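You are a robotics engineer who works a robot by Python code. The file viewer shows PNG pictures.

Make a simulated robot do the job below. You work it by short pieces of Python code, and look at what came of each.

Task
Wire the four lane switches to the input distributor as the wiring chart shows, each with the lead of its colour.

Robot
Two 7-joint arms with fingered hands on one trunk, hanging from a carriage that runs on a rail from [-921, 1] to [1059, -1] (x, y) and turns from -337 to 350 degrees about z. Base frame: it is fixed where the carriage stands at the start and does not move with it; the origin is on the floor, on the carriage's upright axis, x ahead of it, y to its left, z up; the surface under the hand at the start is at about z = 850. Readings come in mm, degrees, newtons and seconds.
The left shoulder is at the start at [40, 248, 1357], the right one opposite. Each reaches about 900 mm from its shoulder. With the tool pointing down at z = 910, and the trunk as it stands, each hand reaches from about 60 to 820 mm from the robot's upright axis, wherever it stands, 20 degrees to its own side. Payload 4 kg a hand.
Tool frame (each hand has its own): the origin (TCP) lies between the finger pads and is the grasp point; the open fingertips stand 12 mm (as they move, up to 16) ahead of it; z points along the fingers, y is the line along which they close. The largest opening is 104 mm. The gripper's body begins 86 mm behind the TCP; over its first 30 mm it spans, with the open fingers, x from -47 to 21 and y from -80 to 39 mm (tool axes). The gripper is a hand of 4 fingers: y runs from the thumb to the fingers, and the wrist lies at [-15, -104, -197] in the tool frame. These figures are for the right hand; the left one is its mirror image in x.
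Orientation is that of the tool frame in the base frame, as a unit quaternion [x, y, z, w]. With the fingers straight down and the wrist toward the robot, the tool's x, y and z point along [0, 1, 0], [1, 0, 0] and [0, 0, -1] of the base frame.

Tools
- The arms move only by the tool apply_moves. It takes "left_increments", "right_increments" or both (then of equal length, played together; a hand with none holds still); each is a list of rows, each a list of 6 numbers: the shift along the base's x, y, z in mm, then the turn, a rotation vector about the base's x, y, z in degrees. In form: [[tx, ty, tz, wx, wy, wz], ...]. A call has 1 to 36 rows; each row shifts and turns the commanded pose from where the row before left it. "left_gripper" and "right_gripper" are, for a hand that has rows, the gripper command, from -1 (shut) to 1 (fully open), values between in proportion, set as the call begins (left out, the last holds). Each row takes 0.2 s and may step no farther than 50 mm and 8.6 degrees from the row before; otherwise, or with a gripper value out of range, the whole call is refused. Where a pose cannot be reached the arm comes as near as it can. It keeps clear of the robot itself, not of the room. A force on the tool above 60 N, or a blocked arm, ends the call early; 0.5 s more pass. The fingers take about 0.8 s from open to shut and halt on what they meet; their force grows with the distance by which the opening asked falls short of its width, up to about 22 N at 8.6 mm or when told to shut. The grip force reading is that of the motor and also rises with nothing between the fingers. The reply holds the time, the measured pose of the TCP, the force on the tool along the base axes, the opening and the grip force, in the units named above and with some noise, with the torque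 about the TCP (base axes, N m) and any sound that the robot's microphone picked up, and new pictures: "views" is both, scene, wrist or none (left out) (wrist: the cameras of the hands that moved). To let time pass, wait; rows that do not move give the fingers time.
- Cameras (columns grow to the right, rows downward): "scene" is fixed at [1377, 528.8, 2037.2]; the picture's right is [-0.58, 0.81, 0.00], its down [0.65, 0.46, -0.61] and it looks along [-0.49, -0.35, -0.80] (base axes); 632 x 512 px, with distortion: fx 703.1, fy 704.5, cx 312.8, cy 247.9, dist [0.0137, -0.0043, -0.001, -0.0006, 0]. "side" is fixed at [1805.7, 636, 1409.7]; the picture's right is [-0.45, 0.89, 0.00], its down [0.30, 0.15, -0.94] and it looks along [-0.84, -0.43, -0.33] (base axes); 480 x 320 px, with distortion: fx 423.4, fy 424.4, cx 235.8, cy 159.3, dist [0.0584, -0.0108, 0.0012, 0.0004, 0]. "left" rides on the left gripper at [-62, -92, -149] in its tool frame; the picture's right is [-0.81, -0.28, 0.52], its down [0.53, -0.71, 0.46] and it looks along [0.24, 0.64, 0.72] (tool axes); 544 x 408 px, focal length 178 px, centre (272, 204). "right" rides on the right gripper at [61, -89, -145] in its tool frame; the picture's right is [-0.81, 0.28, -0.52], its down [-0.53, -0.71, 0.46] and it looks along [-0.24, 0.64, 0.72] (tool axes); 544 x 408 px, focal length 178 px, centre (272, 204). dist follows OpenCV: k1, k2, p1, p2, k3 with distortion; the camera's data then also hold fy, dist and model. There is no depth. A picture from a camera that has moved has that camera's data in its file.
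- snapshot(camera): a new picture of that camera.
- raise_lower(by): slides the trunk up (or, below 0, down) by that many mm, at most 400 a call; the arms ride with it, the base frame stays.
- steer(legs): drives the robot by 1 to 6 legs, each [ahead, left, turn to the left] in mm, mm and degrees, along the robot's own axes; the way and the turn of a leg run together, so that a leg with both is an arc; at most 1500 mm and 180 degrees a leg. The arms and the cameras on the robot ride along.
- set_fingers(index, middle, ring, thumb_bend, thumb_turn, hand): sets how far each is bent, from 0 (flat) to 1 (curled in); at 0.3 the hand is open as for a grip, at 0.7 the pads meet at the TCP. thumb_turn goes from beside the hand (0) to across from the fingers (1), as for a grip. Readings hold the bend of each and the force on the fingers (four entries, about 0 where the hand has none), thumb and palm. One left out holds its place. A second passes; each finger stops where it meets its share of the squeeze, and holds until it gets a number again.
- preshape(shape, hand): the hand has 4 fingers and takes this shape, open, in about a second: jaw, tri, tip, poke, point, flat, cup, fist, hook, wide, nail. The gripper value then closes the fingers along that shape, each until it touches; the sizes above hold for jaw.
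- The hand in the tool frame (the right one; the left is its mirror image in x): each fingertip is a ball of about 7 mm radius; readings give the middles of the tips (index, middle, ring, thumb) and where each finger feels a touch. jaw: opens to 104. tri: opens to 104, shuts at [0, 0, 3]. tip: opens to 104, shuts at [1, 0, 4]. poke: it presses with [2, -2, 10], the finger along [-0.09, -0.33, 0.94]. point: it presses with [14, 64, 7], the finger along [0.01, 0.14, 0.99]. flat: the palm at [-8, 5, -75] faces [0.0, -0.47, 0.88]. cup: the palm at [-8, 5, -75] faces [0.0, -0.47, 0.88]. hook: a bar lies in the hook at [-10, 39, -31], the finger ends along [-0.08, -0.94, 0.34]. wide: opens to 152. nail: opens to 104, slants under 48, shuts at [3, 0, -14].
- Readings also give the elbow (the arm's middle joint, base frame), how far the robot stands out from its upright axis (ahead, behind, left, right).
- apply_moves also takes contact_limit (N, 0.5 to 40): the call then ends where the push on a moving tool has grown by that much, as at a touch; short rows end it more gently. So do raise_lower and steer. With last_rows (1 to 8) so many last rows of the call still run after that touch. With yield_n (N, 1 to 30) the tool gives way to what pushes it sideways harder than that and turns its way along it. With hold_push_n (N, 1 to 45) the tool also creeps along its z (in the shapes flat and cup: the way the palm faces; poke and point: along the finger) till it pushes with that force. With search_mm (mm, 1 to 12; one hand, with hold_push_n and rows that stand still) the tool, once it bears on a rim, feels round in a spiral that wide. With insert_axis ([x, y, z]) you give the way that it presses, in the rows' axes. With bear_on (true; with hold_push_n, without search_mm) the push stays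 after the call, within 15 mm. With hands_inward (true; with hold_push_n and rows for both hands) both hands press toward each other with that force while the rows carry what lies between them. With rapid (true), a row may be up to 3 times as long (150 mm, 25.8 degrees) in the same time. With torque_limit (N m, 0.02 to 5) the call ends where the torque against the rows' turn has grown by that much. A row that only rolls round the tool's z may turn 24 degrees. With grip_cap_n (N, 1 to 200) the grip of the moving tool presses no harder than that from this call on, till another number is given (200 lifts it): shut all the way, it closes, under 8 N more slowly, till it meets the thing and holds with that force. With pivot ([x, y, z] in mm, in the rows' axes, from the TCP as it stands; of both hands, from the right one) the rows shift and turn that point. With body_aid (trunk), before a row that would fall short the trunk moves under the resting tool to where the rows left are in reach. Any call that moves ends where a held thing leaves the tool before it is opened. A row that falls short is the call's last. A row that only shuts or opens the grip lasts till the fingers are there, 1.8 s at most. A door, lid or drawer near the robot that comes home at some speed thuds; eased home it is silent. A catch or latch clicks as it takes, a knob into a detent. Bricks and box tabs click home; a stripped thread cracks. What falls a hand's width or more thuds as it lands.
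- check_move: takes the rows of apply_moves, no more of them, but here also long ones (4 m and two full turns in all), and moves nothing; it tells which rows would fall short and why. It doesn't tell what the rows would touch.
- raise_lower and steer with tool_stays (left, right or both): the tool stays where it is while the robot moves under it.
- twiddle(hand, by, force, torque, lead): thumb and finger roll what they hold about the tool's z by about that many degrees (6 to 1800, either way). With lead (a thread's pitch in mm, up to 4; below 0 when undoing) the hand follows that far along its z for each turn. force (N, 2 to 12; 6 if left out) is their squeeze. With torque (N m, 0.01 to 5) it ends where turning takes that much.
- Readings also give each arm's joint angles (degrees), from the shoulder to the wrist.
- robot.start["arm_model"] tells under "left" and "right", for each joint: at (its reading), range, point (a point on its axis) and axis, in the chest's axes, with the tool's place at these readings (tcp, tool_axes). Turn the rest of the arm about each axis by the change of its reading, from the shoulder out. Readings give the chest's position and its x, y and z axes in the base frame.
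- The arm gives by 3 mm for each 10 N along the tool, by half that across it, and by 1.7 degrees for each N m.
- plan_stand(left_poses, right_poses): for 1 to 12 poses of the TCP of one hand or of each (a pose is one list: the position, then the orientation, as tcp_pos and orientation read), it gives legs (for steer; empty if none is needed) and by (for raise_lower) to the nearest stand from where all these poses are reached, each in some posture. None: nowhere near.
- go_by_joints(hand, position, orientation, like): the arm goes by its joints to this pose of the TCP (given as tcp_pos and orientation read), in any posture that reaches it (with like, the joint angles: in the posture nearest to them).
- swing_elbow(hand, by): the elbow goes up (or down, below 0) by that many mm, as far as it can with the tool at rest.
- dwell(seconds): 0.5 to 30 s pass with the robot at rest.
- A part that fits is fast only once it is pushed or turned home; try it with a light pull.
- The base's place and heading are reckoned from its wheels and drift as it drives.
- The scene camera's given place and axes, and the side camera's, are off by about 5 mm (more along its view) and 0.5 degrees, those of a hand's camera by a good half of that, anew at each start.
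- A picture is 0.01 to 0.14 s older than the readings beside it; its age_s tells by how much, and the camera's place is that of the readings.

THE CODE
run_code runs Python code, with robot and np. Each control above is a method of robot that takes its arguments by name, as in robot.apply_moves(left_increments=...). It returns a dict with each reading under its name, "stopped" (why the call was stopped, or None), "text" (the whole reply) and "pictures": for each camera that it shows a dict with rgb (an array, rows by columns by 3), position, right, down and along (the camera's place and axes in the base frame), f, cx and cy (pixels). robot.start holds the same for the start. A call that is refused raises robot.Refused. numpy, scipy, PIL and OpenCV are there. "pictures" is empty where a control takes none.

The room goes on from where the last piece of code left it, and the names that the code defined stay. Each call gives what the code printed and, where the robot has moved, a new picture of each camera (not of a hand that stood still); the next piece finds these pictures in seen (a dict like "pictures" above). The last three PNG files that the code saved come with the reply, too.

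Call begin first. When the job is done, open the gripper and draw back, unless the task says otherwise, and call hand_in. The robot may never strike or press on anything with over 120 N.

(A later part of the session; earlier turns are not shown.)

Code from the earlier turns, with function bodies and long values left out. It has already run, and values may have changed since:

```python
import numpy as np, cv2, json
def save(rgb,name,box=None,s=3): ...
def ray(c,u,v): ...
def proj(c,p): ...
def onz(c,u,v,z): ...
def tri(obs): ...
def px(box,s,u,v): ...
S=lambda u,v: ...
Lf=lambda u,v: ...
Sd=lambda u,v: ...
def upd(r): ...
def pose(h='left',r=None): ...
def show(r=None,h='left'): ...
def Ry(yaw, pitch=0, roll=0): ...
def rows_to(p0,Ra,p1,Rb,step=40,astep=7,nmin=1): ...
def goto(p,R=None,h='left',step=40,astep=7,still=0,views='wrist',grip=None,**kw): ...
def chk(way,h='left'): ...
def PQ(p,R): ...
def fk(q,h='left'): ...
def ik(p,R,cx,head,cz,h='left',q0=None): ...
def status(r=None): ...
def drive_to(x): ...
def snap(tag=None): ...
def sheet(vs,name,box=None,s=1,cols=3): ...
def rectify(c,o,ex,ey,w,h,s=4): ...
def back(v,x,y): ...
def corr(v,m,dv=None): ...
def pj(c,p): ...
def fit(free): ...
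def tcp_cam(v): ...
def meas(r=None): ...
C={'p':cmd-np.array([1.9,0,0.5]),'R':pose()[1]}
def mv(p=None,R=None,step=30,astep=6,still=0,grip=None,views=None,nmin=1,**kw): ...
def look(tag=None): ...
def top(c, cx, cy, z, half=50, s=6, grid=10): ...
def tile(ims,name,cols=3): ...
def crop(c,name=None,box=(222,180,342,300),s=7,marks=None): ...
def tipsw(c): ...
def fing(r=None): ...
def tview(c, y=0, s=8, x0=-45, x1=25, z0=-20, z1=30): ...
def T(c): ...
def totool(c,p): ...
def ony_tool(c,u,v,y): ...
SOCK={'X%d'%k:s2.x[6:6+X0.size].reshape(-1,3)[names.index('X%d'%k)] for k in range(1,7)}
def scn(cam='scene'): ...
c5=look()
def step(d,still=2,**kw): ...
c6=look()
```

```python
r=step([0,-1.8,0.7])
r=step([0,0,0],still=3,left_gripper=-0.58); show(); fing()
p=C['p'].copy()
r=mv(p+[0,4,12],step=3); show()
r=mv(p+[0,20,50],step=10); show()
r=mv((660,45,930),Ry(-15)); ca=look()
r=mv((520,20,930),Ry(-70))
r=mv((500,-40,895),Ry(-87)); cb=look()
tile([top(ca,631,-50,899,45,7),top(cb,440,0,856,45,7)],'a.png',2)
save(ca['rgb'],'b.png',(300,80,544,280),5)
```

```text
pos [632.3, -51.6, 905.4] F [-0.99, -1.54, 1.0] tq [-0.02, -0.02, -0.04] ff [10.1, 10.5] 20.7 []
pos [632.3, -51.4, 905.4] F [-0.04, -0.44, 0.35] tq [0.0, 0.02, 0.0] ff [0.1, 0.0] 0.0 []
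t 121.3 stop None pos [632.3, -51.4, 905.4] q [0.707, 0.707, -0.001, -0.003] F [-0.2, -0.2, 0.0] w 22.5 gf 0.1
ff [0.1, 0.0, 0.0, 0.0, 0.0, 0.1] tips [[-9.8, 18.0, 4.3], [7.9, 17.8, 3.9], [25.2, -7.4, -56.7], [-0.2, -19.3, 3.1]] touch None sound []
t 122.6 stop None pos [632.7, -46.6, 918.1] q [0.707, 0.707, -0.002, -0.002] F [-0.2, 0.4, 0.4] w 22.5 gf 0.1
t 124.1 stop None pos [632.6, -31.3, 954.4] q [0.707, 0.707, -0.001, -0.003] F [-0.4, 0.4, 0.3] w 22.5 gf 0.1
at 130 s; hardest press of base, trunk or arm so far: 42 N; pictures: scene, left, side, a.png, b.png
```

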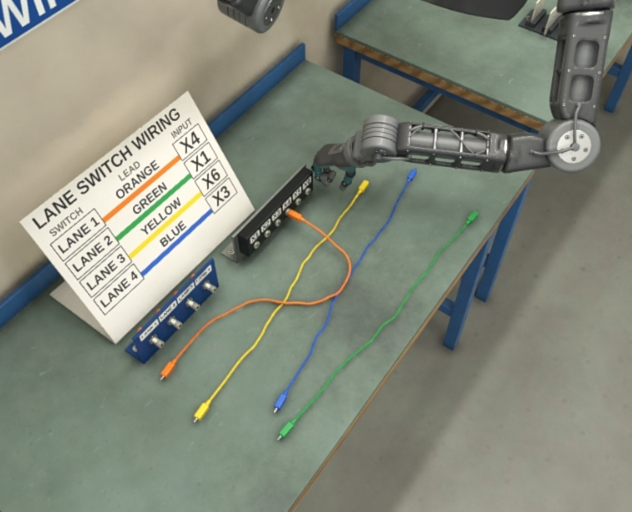

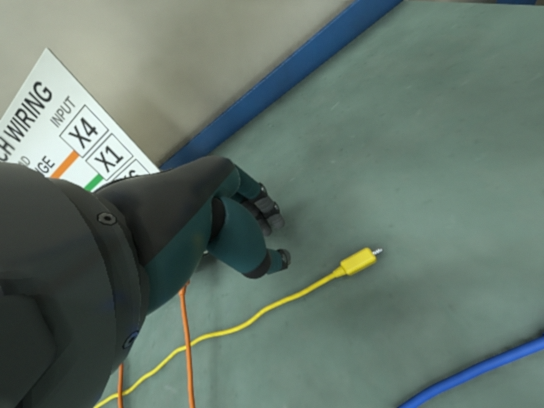

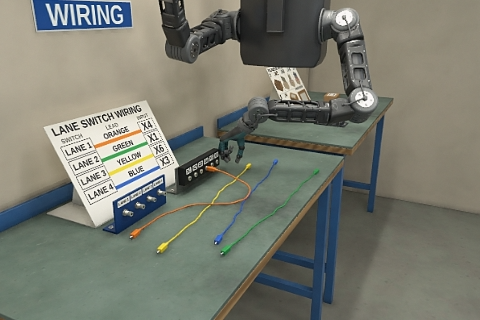

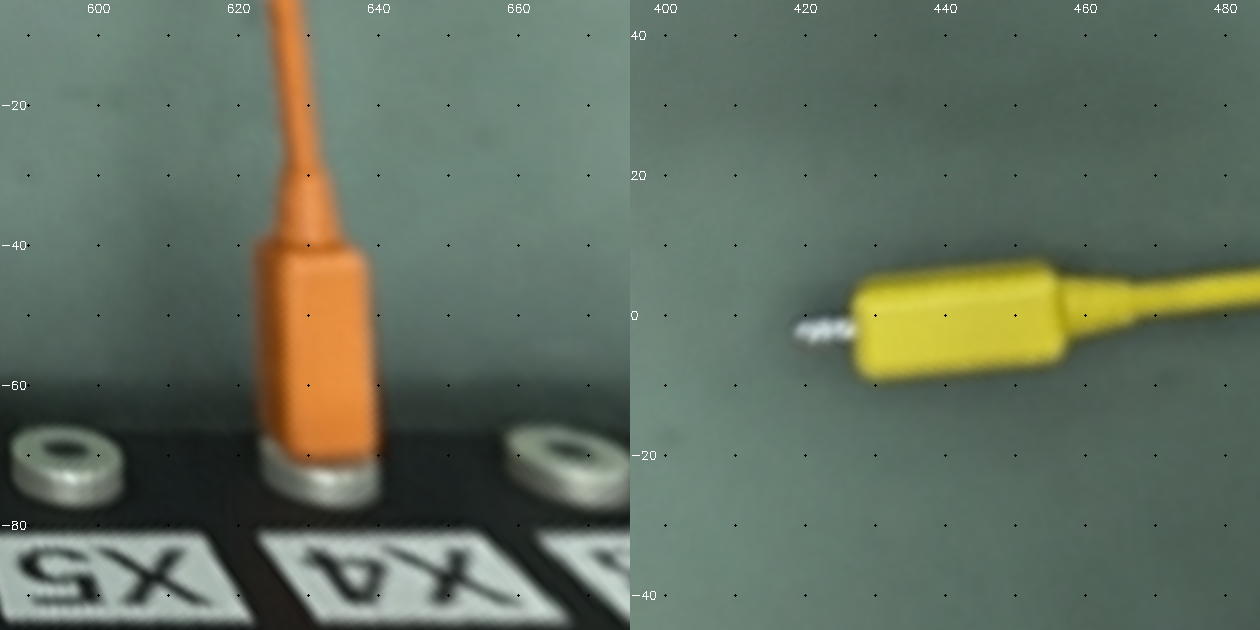

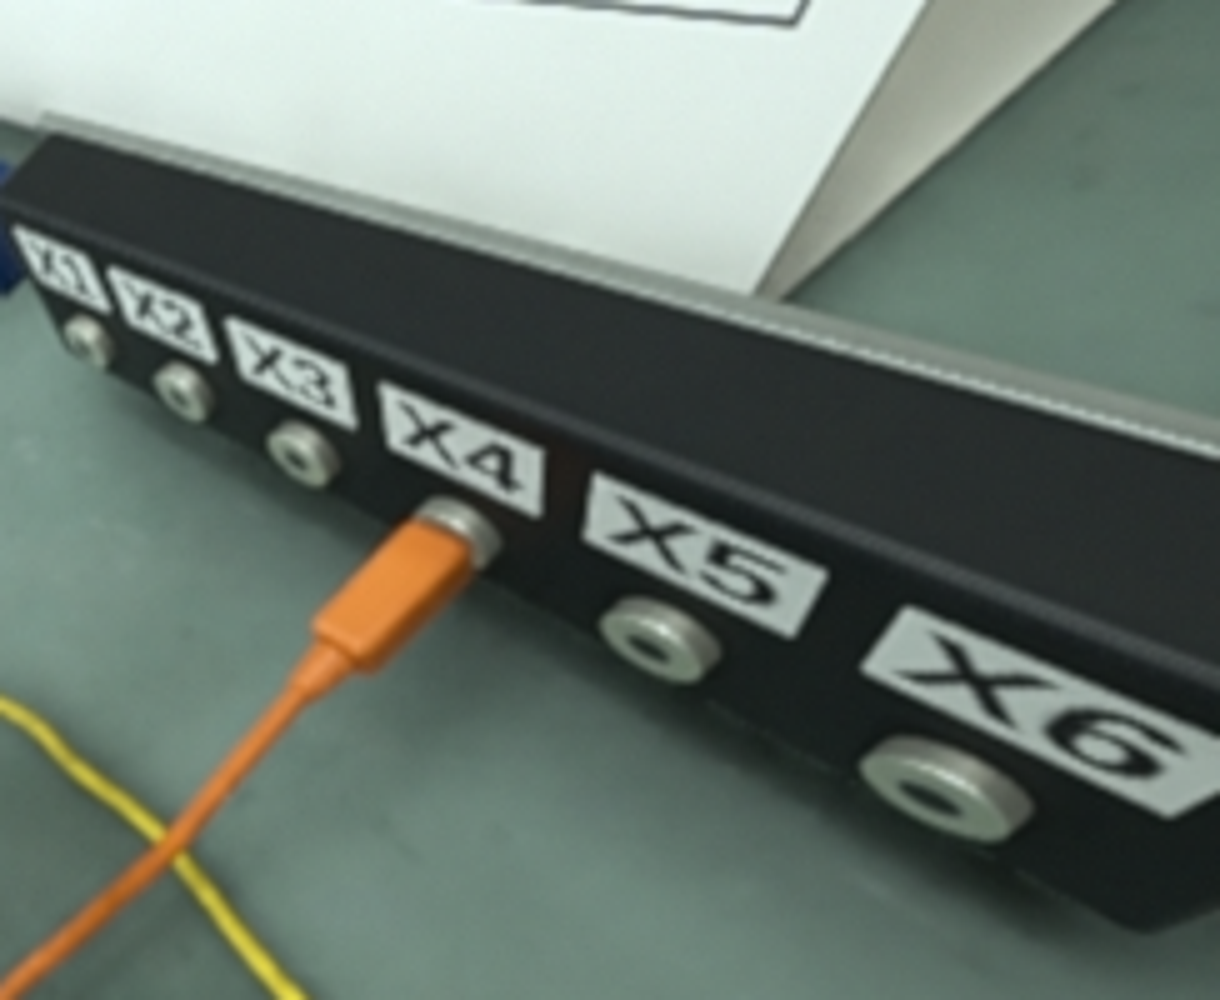

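```python
def pick(ctr,ang,back=2.5,zg=862.0):
    # ang: direction of the pin, degrees from base +x
    d=np.array([np.cos(np.radians(ang)),np.sin(np.radians(ang))]); xy=np.array(ctr)-back*d
    yaw=(ang+90+180)%360-180; R=Ry(yaw)
    mv((*xy,890),R,grip=-0.56)
    mv((*xy,870),R,step=6); c0=look()
    r=mv((*xy,zg),R,step=2,contact_limit=4); show(); fing()
    if r['stopped']: mv(C['p']+[0,0,0.7],R)
    c1=look()
    return c0,c1
def grab():
    r=mv(grip=-1,still=4); show(); fing(); c1=look()
    r=mv(C['p']+[0,0,35],step=8); fing(); c2=look()
    return c1,c2
c0,c1=pick((442,-0.6),184.7)
tile([crop(c,s=8,box=(250,195,325,280)) for c in (c0,c1)],'a.png',2)
c1,c2=grab()
tile([crop(c,s=10,box=(255,205,315,265)) for c in (c1,c2)],'b.png',2)
tile([tview(c,-1.5) for c in (c1,c2)],'c.png',2)
```

```text
t 133.4 stop None pos [444.5, -0.5, 863.0] q [0.999, 0.042, 0.002, -0.002] F [0.2, 0.2, 0.9] w 22.7 gf 0.1
ff [0.4, 0.0, 0.1, 0.0, 0.1, 0.1] tips [[-9.8, 18.0, 4.3], [7.5, 19.0, 4.0], [25.2, -7.4, -56.7], [-0.2, -19.3, 3.1]] touch [[-11.2, 19.4, 11.6], None, None, None] sound []
t 135.5 stop None pos [444.7, -0.5, 863.1] q [0.999, 0.043, 0.002, -0.002] F [0.2, 0.0, 1.8] w 6.6 gf 22.7
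ff [11.2, 10.3, 0.0, 0.0, 21.2, 0.0] tips [[-9.0, 9.6, 3.9], [9.6, 10.6, 3.9], [25.4, -6.9, -62.0], [-0.1, -10.6, 3.5]] touch [[-9.1, 6.4, 3.3], [9.4, 6.1, 4.1], None, [0.0, -7.6, 3.6]] sound []
ff [11.0, 10.0, 0.0, 0.0, 21.1, 0.0] tips [[-9.0, 9.6, 3.9], [9.6, 10.6, 3.9], [25.5, -5.0, -64.6], [-0.1, -10.6, 3.5]] touch [[-8.7, 6.1, 3.5], [9.2, 6.1, 4.0], None, [0.3, -7.0, 3.3]] sound []
at 138 s; hardest press of base, trunk or arm so far: 42 N; pictures: scene, left, side, a.png, b.png, c.png
```

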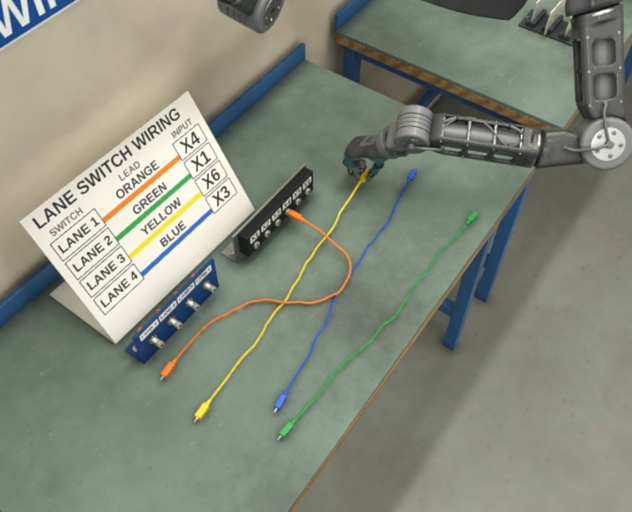

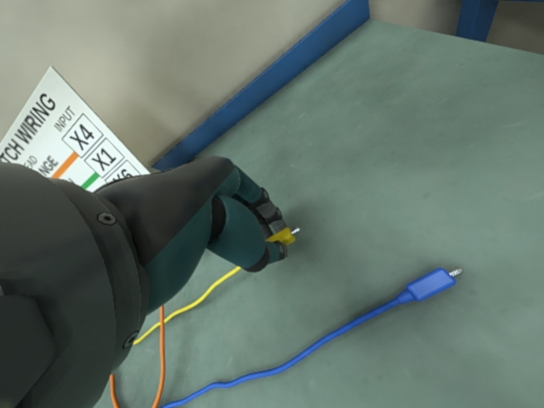

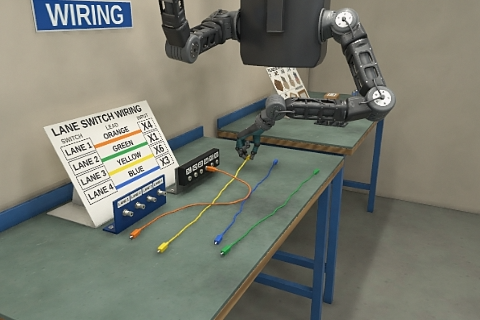

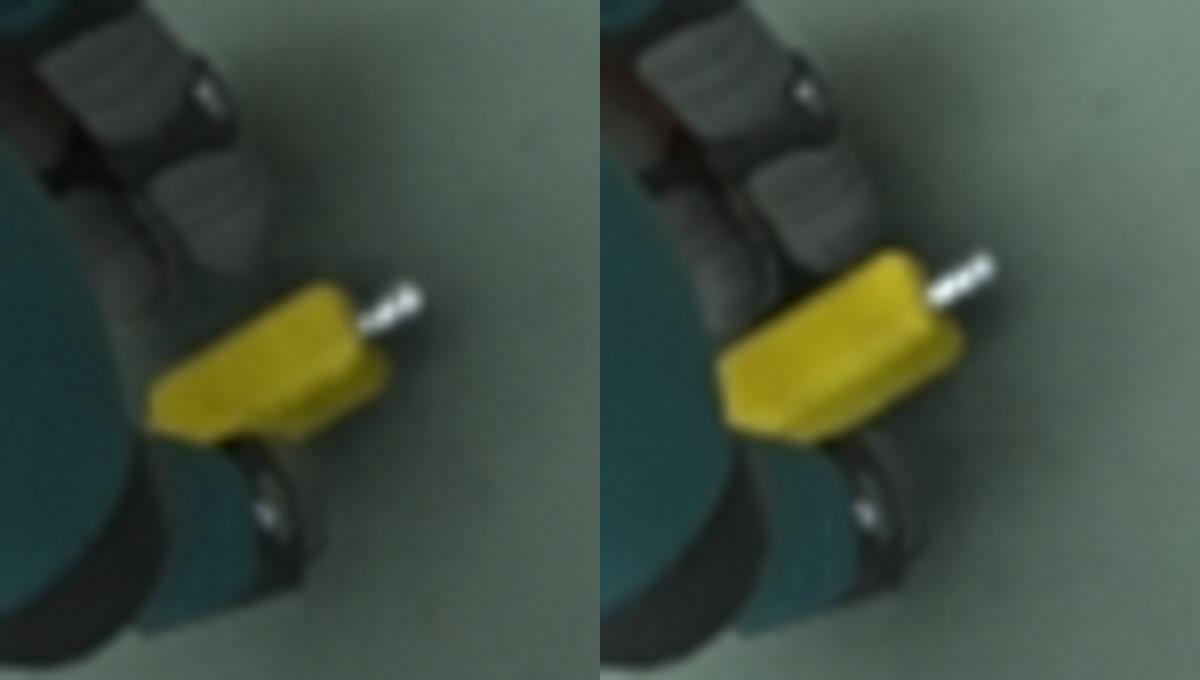

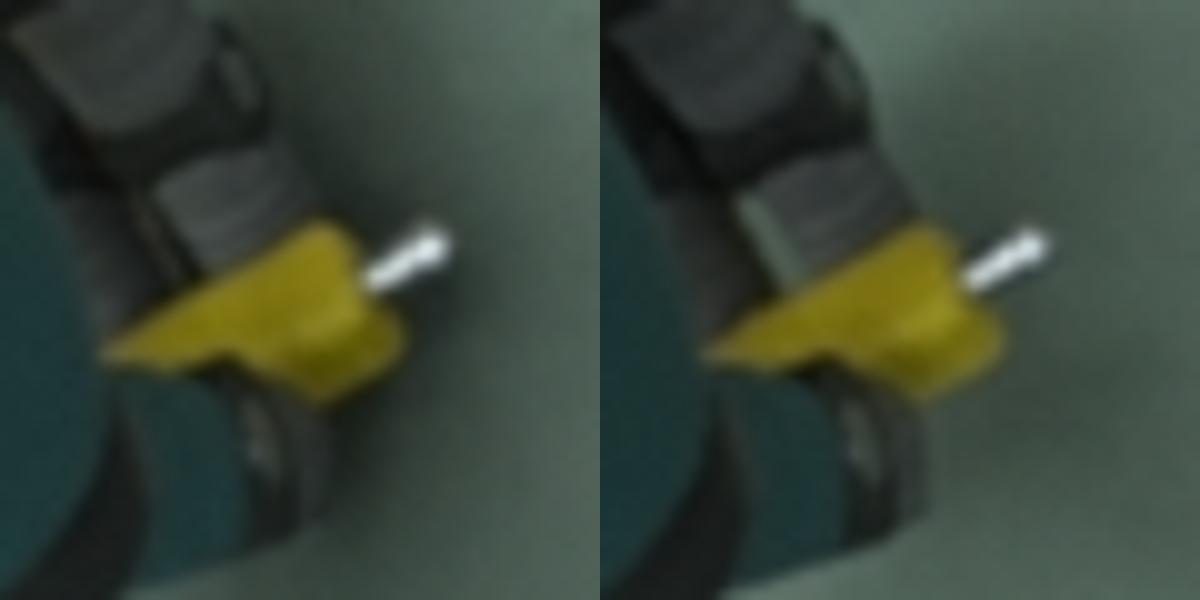

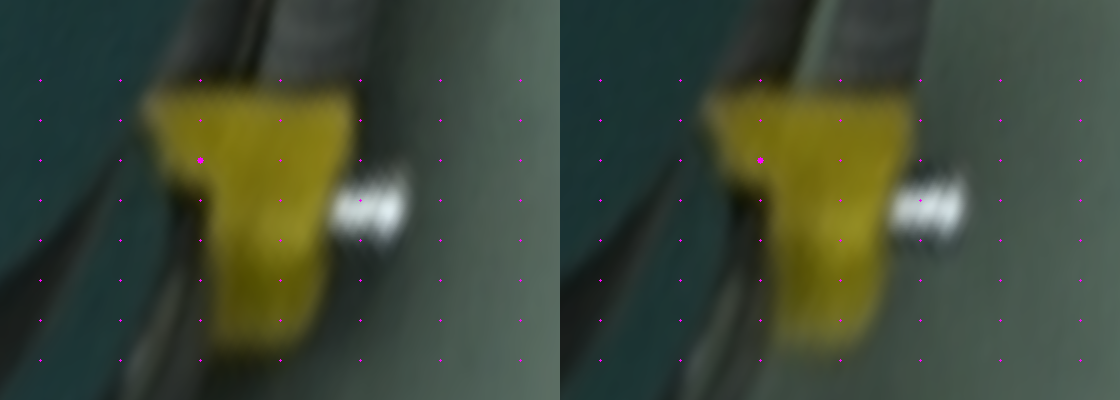

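```python
mv((460,20,925),Ry(-60),step=15)
mv((520,40,925),Ry(-10),step=15,astep=6)
mv((559.5,10,915),Ry(0),step=15,astep=5)
r=mv((559.5,-22,904.3),Ry(0),step=10); show(); fing()
c3=look(); print(c3['p'],c3['pc'])
sk=SOCK['X6']
tile([crop(c3,marks=[sk,sk+[0,10,0],sk+[0,20,0],sk+[0,30,0]],s=9,box=(255,185,345,265))],'a.png',1)
tile([tview(c,-1.5) for c in (c2,c3)],'c.png',2)
```

```text
t 143.9 stop None pos [560.8, -23.2, 906.8] q [0.708, 0.706, -0.001, -0.004] F [-0.2, 0.5, 0.2] w 6.3 gf 21.8
ff [13.0, 6.1, 0.1, 0.1, 19.4, 0.0] tips [[-10.3, 12.1, 5.3], [9.8, 10.2, 2.8], [25.5, -5.0, -64.6], [-1.6, -9.9, 1.8]] touch [[-10.3, 8.7, 3.6], [10.1, 7.9, 3.0], None, [-1.9, -4.7, 2.5]] sound []
[560.  -22.3 904.1] [561.7 -22.  904.8]
at 144 s; hardest press of base, trunk or arm so far: 42 N; pictures: scene, left, side, a.png, c.png
```

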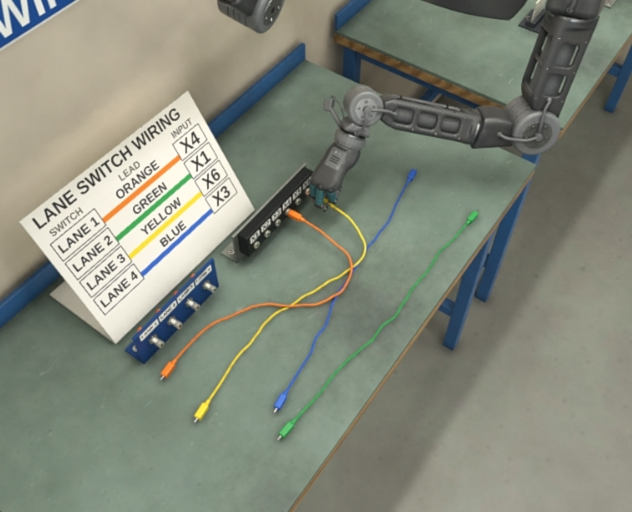

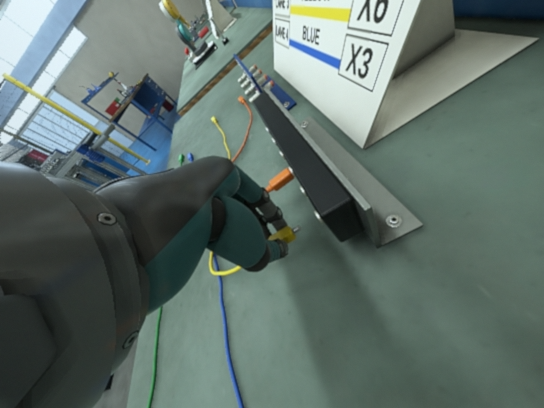

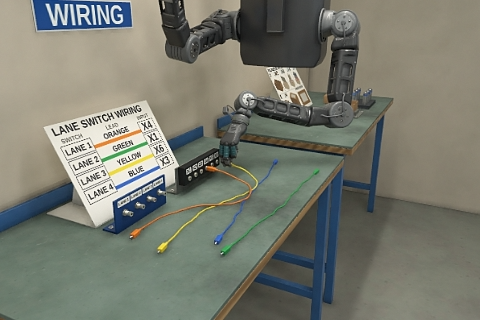

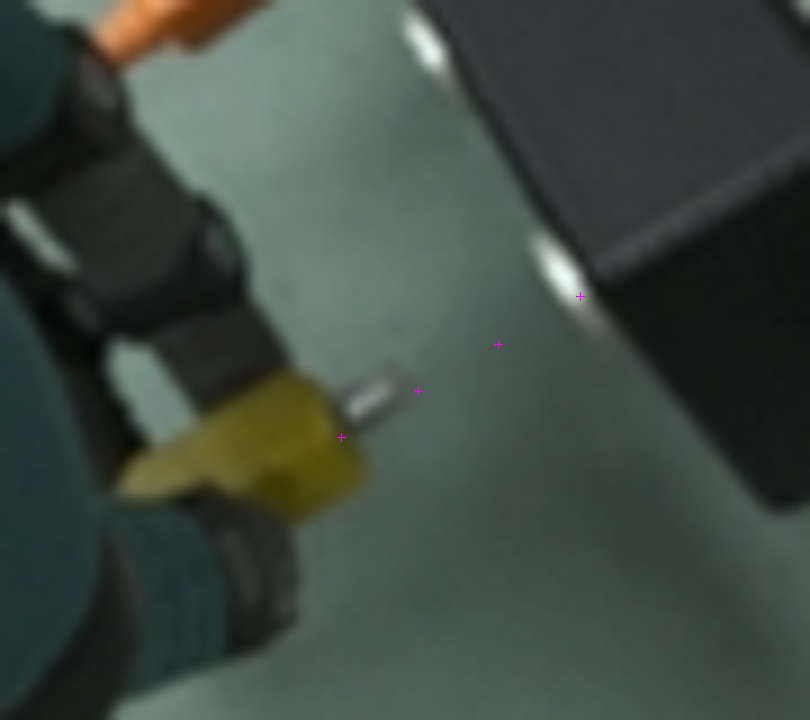

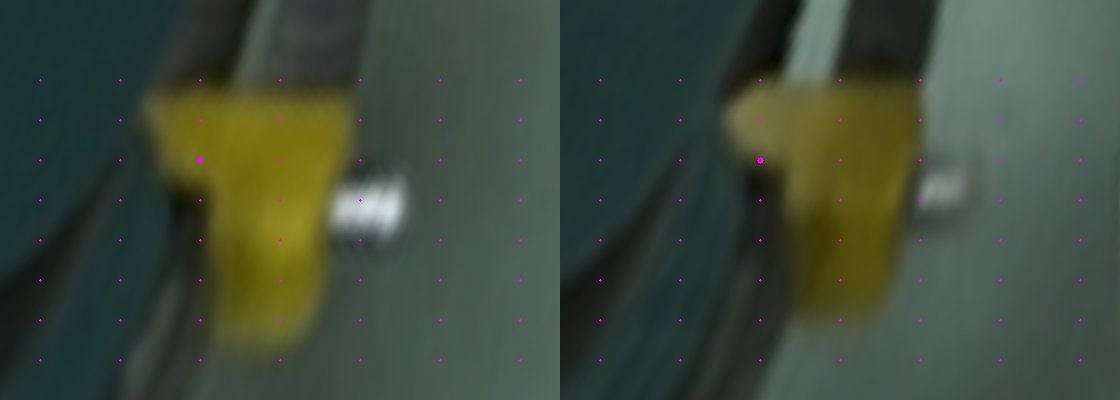

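```python
def feed(x,z,y0=-35,y1=-56,R=None,lim=4.0):
    R=R or Ry(0)
    mv((x,y0,z),R,step=5)
    r=mv((x,y1,z),R,step=1.0,contact_limit=lim); show(); fing()
    C['p']=np.array([x,C['p'][1],z]);C['R']=R
    return r
r=feed(557.5,904.3)
c6=look(); print(c6['p'],c6['pc'])
tile([crop(c,s=8,box=(255,190,335,270),marks=[sk]) for c in (c3,c6)],'a.png',2)
```

```text
STOPPED stopped in row 13 (left hand): the force on the tool changed by as much as was asked; the commanded pose now lies on the row's line, as far along as the tool got
t 148.6 stop stopped in row 13 (left hand): the force on the tool changed by as much as was asked; the commanded pose now lies on the row's line, as far along as the tool got pos [559.3, -44.9, 903.8] q [0.707, 0.707, 0.0, -0.004] F [-0.1, 3.8, -1.0] w 5.8 gf 21.9
ff [11.0, 9.2, 0.0, 0.0, 21.0, 0.1] tips [[-11.2, 8.1, 3.1], [10.0, 10.6, 4.3], [25.5, -5.0, -64.6], [1.6, -12.0, 1.8]] touch [[-9.1, 4.2, 3.0], [9.7, 9.1, 6.2], None, [1.4, -6.2, 2.8]] sound []
[559.2 -44.  903.2] [560.2 -43.8 903.8]
at 149 s; hardest press of base, trunk or arm so far: 42 N; pictures: scene, left, side, a.png
```

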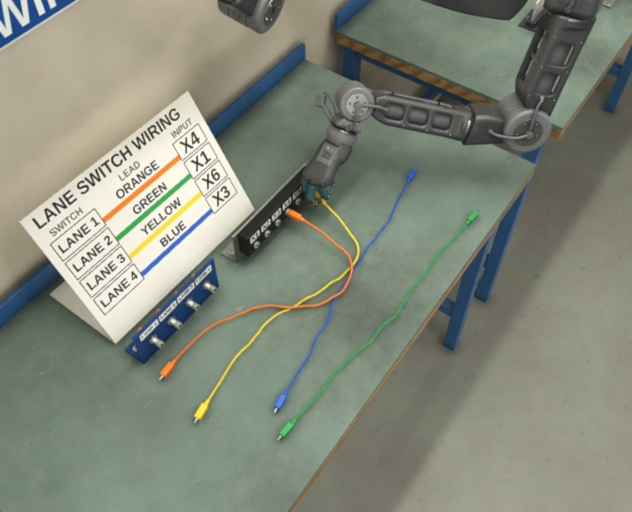

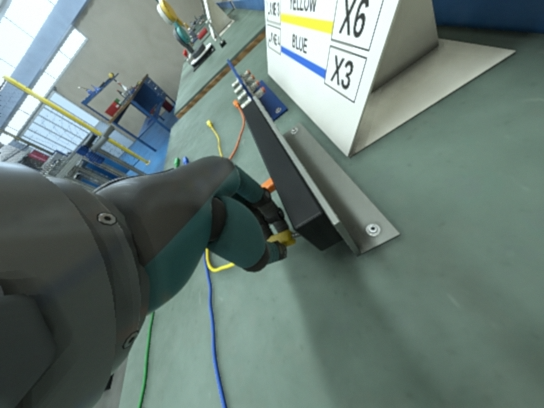

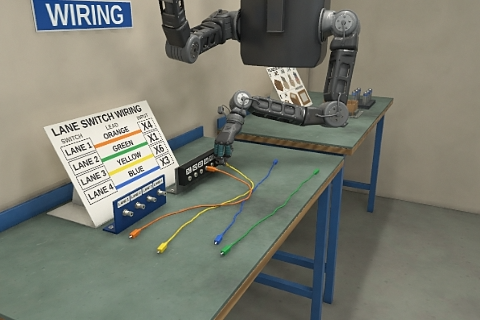

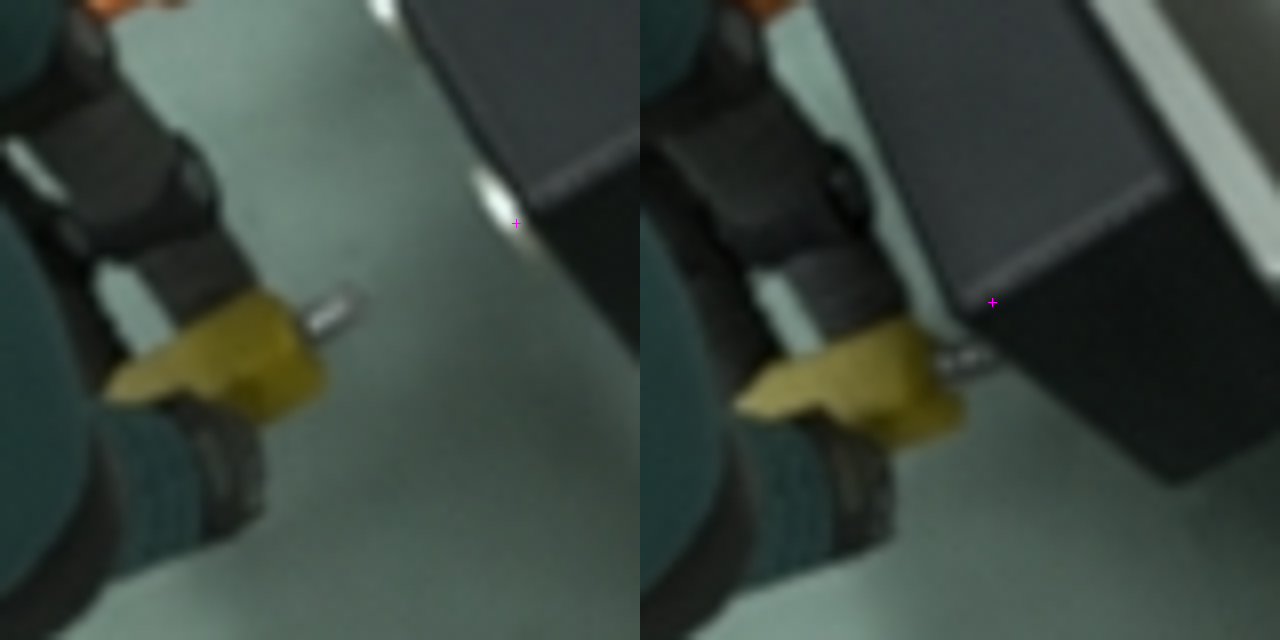

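```python
r=mv((557.5,-22,904.3),step=5); show(); fing()
c7=look(); fing()
tile([crop(c,s=10,box=(255,205,315,265)) for c in (c3,c7)],'a.png',2)
sc=scn(); save(sc['rgb'],'c.png',(280,160,370,250),9)
```

```text
t 150.6 stop None pos [558.6, -22.6, 904.3] q [0.708, 0.706, -0.001, -0.003] F [-0.3, -0.7, 0.4] w 5.8 gf 22.1
ff [13.3, 7.4, 0.1, 0.1, 20.7, 0.0] tips [[-6.5, 9.6, 4.1], [8.0, 8.2, 2.5], [25.5, -5.0, -64.6], [-2.1, -12.0, 3.8]] touch [[-6.8, 5.7, 4.4], [5.0, 5.4, 7.9], None, [-2.9, -6.9, 3.2]] sound []
ff [13.0, 7.1, 0.0, 0.0, 20.1, 0.1] tips [[-7.2, 10.9, 4.6], [9.9, 8.1, 2.3], [25.5, -5.0, -64.6], [-2.4, -10.9, 3.1]] touch [[-8.1, 6.9, 4.6], [8.2, 5.7, 5.7], None, [-0.9, -6.0, 3.0]] sound []
at 151 s; hardest press of base, trunk or arm so far: 42 N; pictures: scene, left, side, a.png, c.png
```

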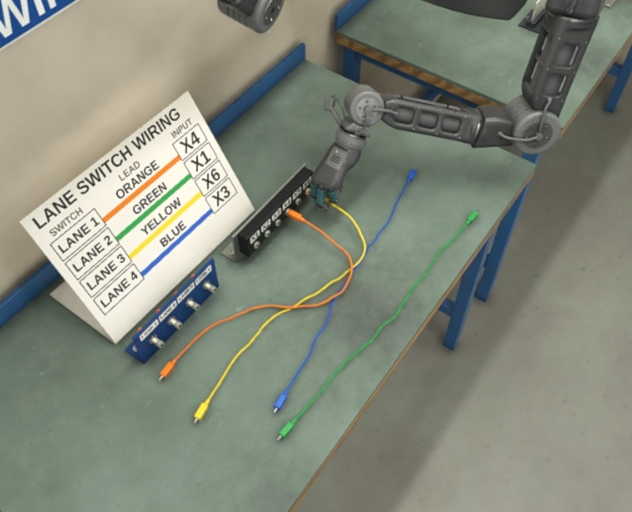

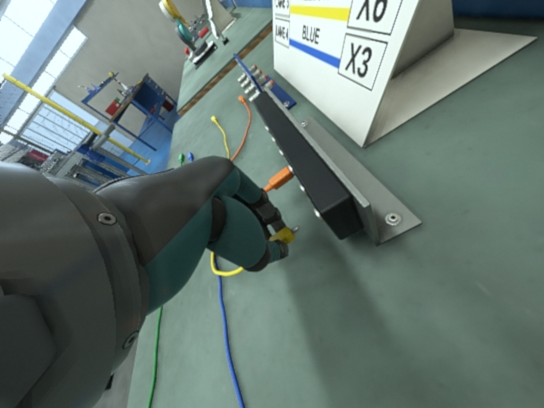

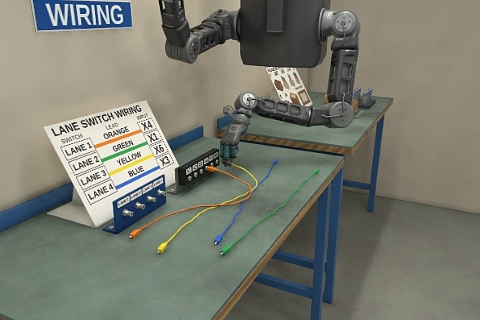

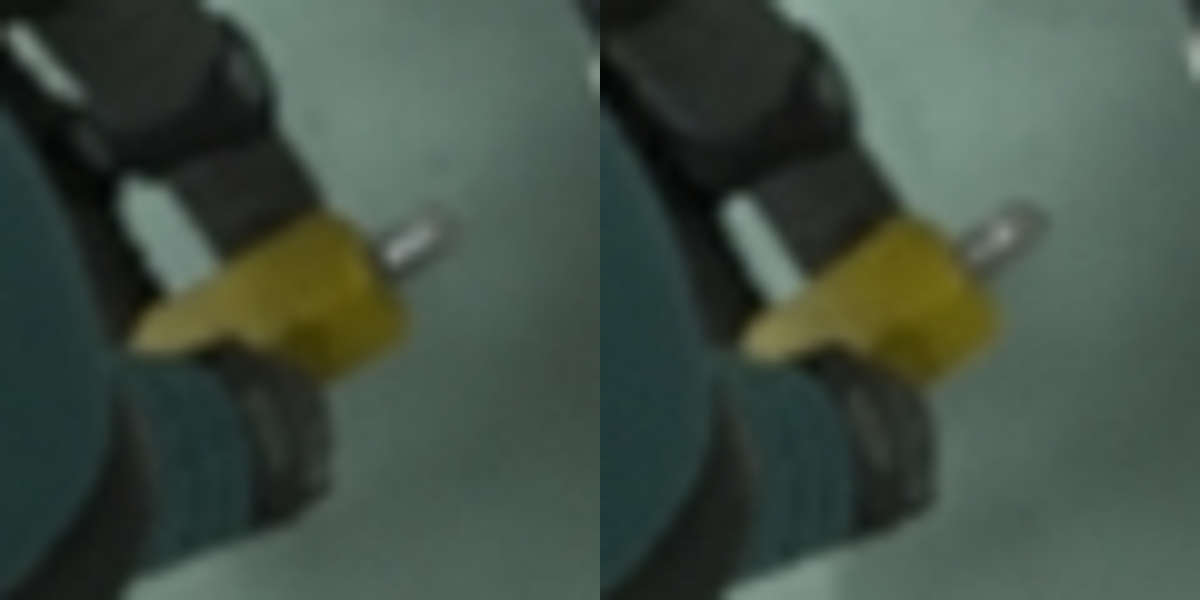

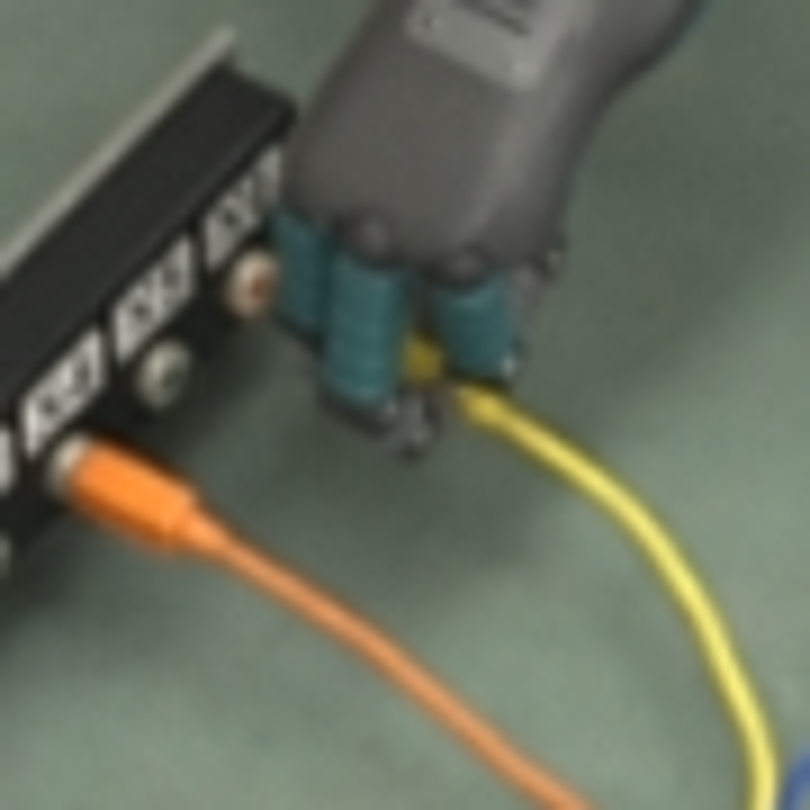

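```python
r=mv((545,-5,900),step=8)
r=mv((535,0,872),step=6)
def watch(n,**kw):
    for i in range(n):
        r=upd(robot.apply_moves(left_increments=[[0]*6],**kw))
        print(r['clock'],r['left_width'],r['left_grasp_force'],[r['left_finger forces'][k] for k in (0,1,4)],[r['left_fingertips'][k] for k in (0,1,3)],r.get('left_touch'))
watch(5)
print('cap 12')
watch(6,grip_cap_n=12)
c7=look()
tile([crop(c,s=10,box=(255,205,315,265)) for c in (c3,c7)],'a.png',2)
```

```text
154.3 5.6 21.5 [12.5, 9.2, 21.8] [[-10.6, 9.8, 4.8], [10.1, 9.7, 3.3], [-0.1, -11.0, 1.1]] [[-10.4, 6.5, 4.2], [11.6, 6.7, 5.2], None, [0.3, -5.7, 2.8]]
154.8 5.8 21.9 [9.9, 9.4, 19.3] [[-10.4, 5.7, 3.1], [9.6, 11.9, 4.0], [4.0, -10.2, 2.2]] [[-10.5, 5.3, 3.0], [10.7, 8.8, 4.6], None, [2.8, -5.9, 2.0]]
155.2 5.7 21.8 [10.7, 8.6, 19.3] [[-9.3, 7.0, 3.0], [10.1, 10.2, 4.5], [3.2, -10.8, 1.5]] [[-9.1, 5.8, 3.1], [10.3, 9.0, 3.6], None, [2.4, -5.8, 2.9]]
155.5 5.8 22.2 [12.2, 7.2, 19.4] [[-6.6, 7.7, 4.2], [10.2, 9.5, 3.1], [-1.2, -11.2, 3.3]] [[-6.8, 7.6, 2.6], [9.9, 6.2, 2.7], None, [-1.7, -5.7, 3.3]]
156.0 6.3 22.2 [12.6, 7.4, 20.0] [[-6.6, 7.7, 4.2], [9.7, 7.6, 1.6], [-2.5, -10.9, 3.1]] [[-6.5, 7.3, 4.4], [9.6, 5.4, 2.3], None, [-1.8, -6.5, 2.8]]
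cap 12
156.7 5.9 14.3 [8.2, 6.5, 14.7] [[-8.1, 7.1, 3.2], [8.9, 9.7, 3.7], [0.0, -11.4, 1.5]] [[-8.1, 7.0, 2.6], [9.8, 6.6, 3.2], None, [0.1, -5.7, 3.5]]
157.2 7.0 12.6 [5.4, 5.3, 10.7] [[-8.1, 7.1, 3.2], [8.9, 9.7, 3.7], [1.3, -10.7, 2.4]] [[-8.2, 6.8, 3.2], [9.1, 8.1, 2.9], None, [-0.1, -6.0, 2.7]]
157.5 6.2 11.9 [5.3, 5.1, 10.7] [[-8.1, 7.1, 3.2], [8.9, 9.7, 3.7], [1.7, -11.9, 3.3]] [[-6.9, 6.5, 3.4], [8.8, 8.0, 2.7], None, [0.5, -6.0, 2.5]]
157.8 6.1 11.9 [5.2, 5.4, 10.6] [[-8.1, 7.1, 3.2], [8.9, 9.7, 3.7], [1.7, -11.9, 3.3]] [[-8.1, 5.9, 2.5], [9.4, 8.2, 3.5], None, [-0.2, -6.0, 3.9]]
158.1 6.1 12.0 [5.2, 5.4, 10.6] [[-8.1, 7.1, 3.2], [8.9, 9.7, 3.7], [1.7, -11.9, 3.3]] [[-7.8, 5.1, 3.1], [9.8, 7.8, 4.3], None, [-0.1, -6.2, 2.9]]
158.4 6.1 12.6 [5.3, 5.3, 10.5] [[-8.1, 7.1, 3.2], [8.9, 9.7, 3.7], [1.7, -11.9, 3.3]] [[-8.1, 6.0, 2.8], [9.2, 8.2, 4.4], None, [0.4, -5.8, 3.3]]
at 159 s; hardest press of base, trunk or arm so far: 42 N; pictures: scene, left, side, a.png
```

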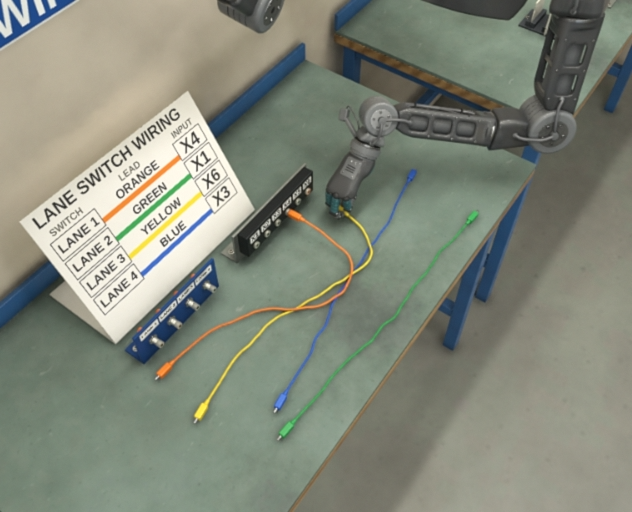

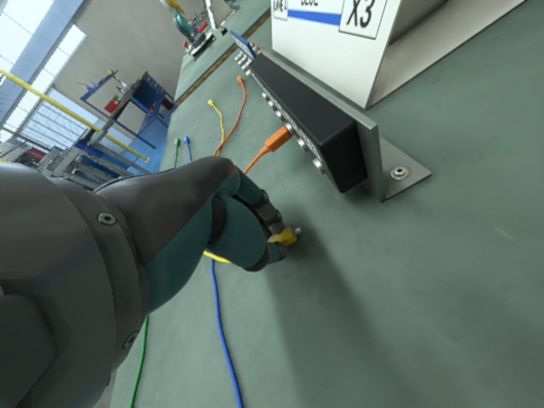

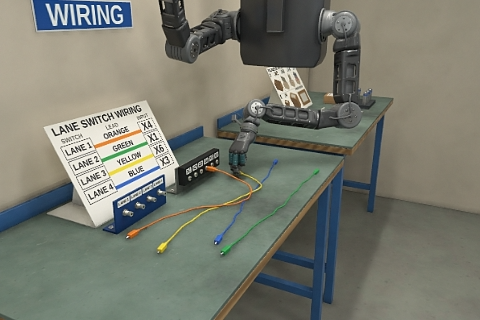

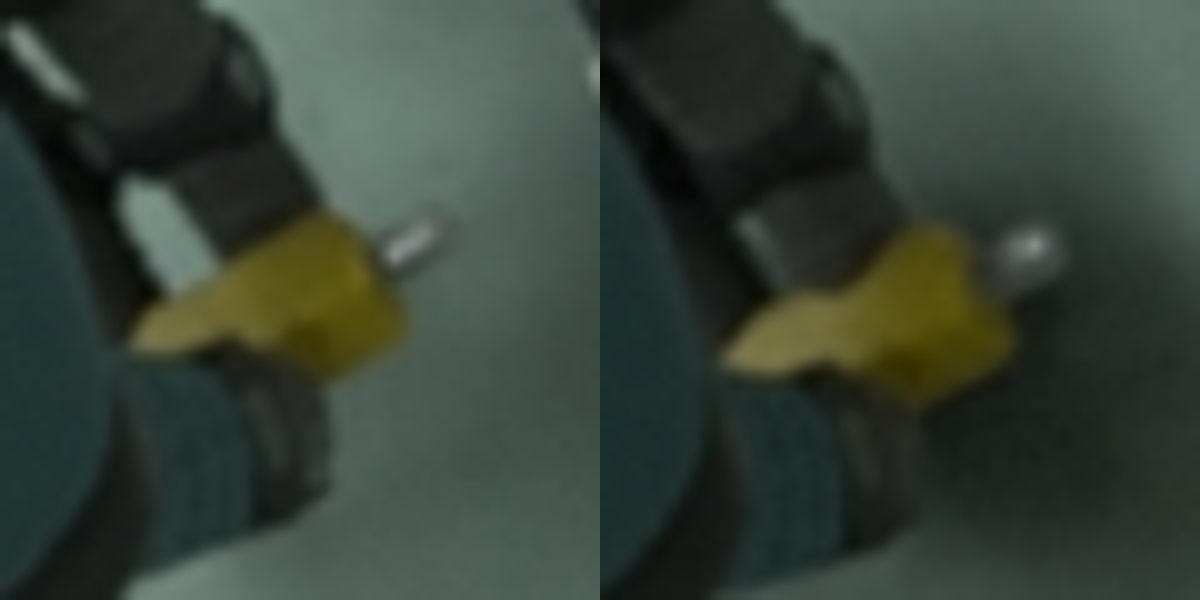

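```python
r=mv((535,0,862),step=1.5,contact_limit=3); show(); fing()
C['R']=Ry(0)
r=mv(grip=-0.5,still=3); fing()
r=mv((535,0,885),step=6)
r=mv((535,35,895),Ry(0)); ca=look()
r=mv((590,45,895),Ry(0)); cb=look()
tile([top(c,535,0,856,45,7) for c in (ca,cb)],'a.png',2)
```

```text
STOPPED stopped in row 7 (left hand): the force on the tool changed by as much as was asked; the commanded pose now lies on the row's line, as far along as the tool got
t 161.1 stop stopped in row 7 (left hand): the force on the tool changed by as much as was asked; the commanded pose now lies on the row's line, as far along as the tool got pos [535.5, -0.9, 863.5] q [0.708, 0.706, -0.001, -0.004] F [0.0, -0.6, 0.9] w 7.1 gf 11.6
ff [5.5, 5.6, 0.1, 0.1, 11.1, 0.1] tips [[-8.3, 8.3, 2.9], [9.1, 9.6, 2.7], [25.5, -5.0, -64.6], [0.8, -11.7, 3.2]] touch [[-7.7, 5.9, 3.3], [9.4, 6.6, 4.3], None, [0.5, -6.6, 2.8]] sound []
ff [0.0, 0.1, 0.0, 0.1, 0.1, 0.1] tips [[-9.1, 20.3, 4.1], [8.2, 20.0, 3.8], [25.2, -7.2, -55.8], [0.3, -21.3, 2.9]] touch None sound []
at 166 s; hardest press of base, trunk or arm so far: 42 N; pictures: scene, left, side, a.png
```

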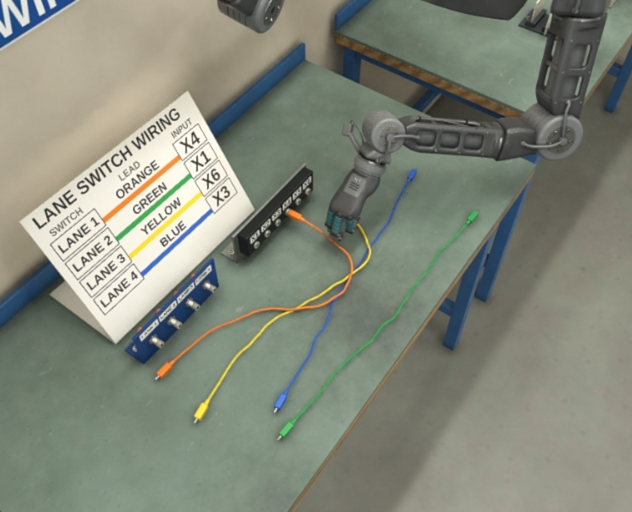

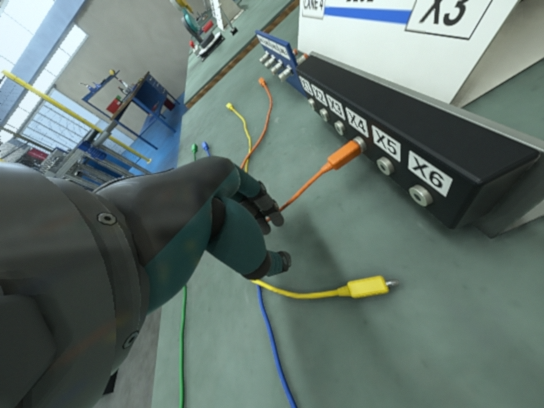

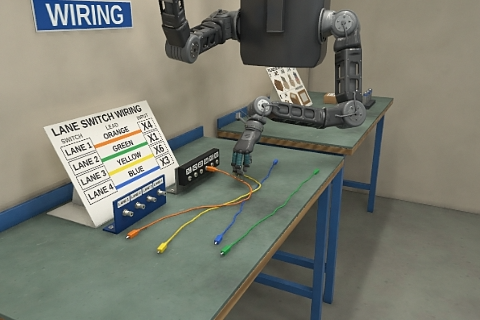

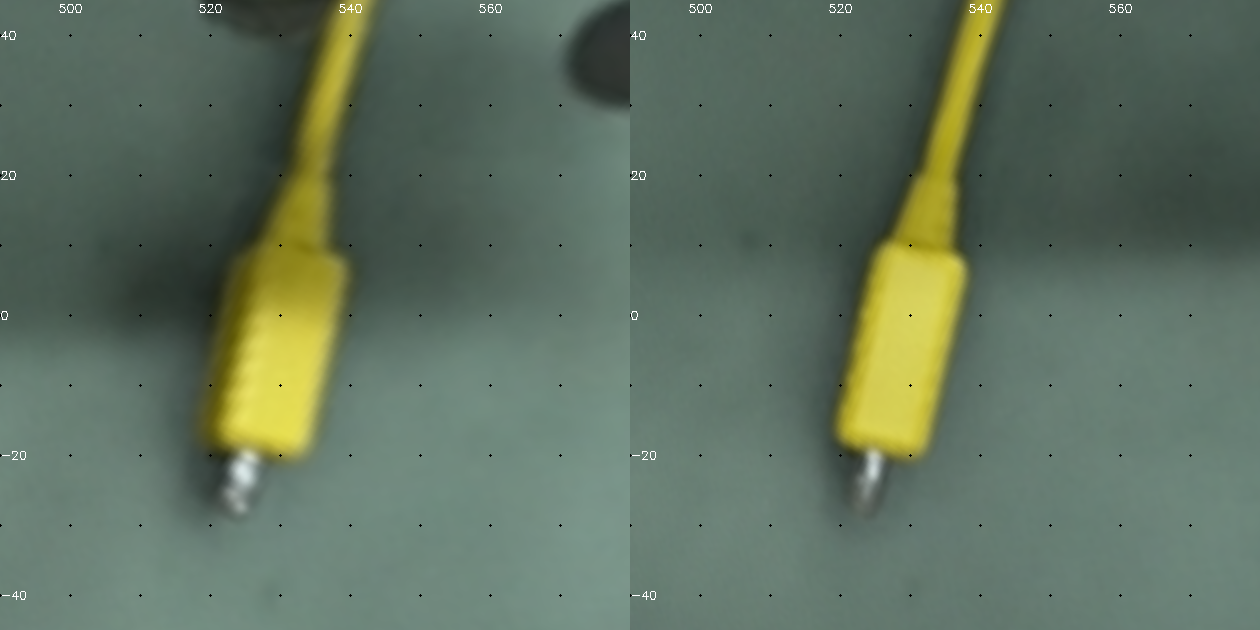

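```python
def grab(cap=10):
    r=mv(grip=-1,still=5,grip_cap_n=cap); show(); fing(); c1=look()
    r=mv(C['p']+[0,0,35],step=8); fing(); c2=look()
    return c1,c2
c0,c1=pick((528.6,-4.9),-102.1,back=1.5,zg=861.3)
c1,c2=grab()
r=mv((559,-10,904.3),Ry(0),step=8)
r=mv((559,-22,904.3),Ry(0),step=8); fing()
c3=look(); fing(); print(c3['p'],c3['pc'])
tile([crop(c,s=10,box=(255,205,315,265)) for c in (c1,c2,c3)],'b.png',3)
tile([tview(c,-1.5) for c in (c1,c2,c3)],'c.png',3)
tile([crop(c3,marks=[sk,sk+[0,10,0],sk+[0,20,0],sk+[0,30,0]],s=9,box=(255,185,345,265))],'a.png',1)
```

```text
t 170.4 stop None pos [530.4, -2.8, 862.5] q [0.777, 0.63, 0.001, -0.002] F [-0.1, -0.2, 1.0] w 23.8 gf 0.0
ff [0.0, 0.4, 0.0, 0.1, 0.1, 0.1] tips [[-9.0, 17.8, 3.8], [9.2, 19.2, 4.3], [25.2, -7.2, -55.8], [-0.7, -19.2, 3.3]] touch [None, [12.0, 17.2, 11.5], None, None] sound []
t 172.7 stop None pos [530.6, -2.7, 862.7] q [0.777, 0.63, 0.001, -0.002] F [-0.4, -0.5, -0.1] w 8.5 gf 10.3
ff [4.7, 4.5, 0.0, 0.1, 8.6, 0.1] tips [[-8.7, 9.5, 4.0], [7.0, 10.4, 3.7], [24.2, -5.9, -63.1], [0.1, -13.9, 3.3]] touch [[-9.5, 5.0, 5.1], [8.0, 5.1, 3.9], None, [0.0, -8.4, 2.4]] sound []
ff [4.3, 4.6, 0.0, 0.0, 8.9, 0.1] tips [[-8.7, 9.5, 4.0], [7.0, 10.4, 3.7], [24.3, -5.1, -66.2], [0.4, -12.8, 3.0]] touch [[-8.5, 4.7, 3.9], [7.2, 5.1, 4.0], None, [0.5, -8.1, 3.2]] sound []
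ff [4.6, 4.5, 0.0, 0.0, 9.3, 0.0] tips [[-8.7, 9.5, 4.0], [7.0, 10.4, 3.7], [25.0, -4.3, -65.2], [-0.9, -14.1, 2.9]] touch [[-9.1, 4.9, 3.6], [8.2, 4.4, 3.8], None, [-1.5, -8.3, 3.0]] sound []
ff [4.6, 4.4, 0.1, 0.0, 9.2, 0.0] tips [[-8.7, 9.5, 4.0], [7.0, 10.4, 3.7], [25.0, -4.3, -65.2], [-0.9, -14.1, 2.9]] touch [[-9.3, 5.7, 4.4], [7.5, 5.3, 4.1], None, [0.0, -7.8, 2.9]] sound []
[559.8 -21.5 904.5] [560.6 -20.4 904.7]
at 178 s; hardest press of base, trunk or arm so far: 42 N; pictures: scene, left, side, b.png, c.png, a.png
```

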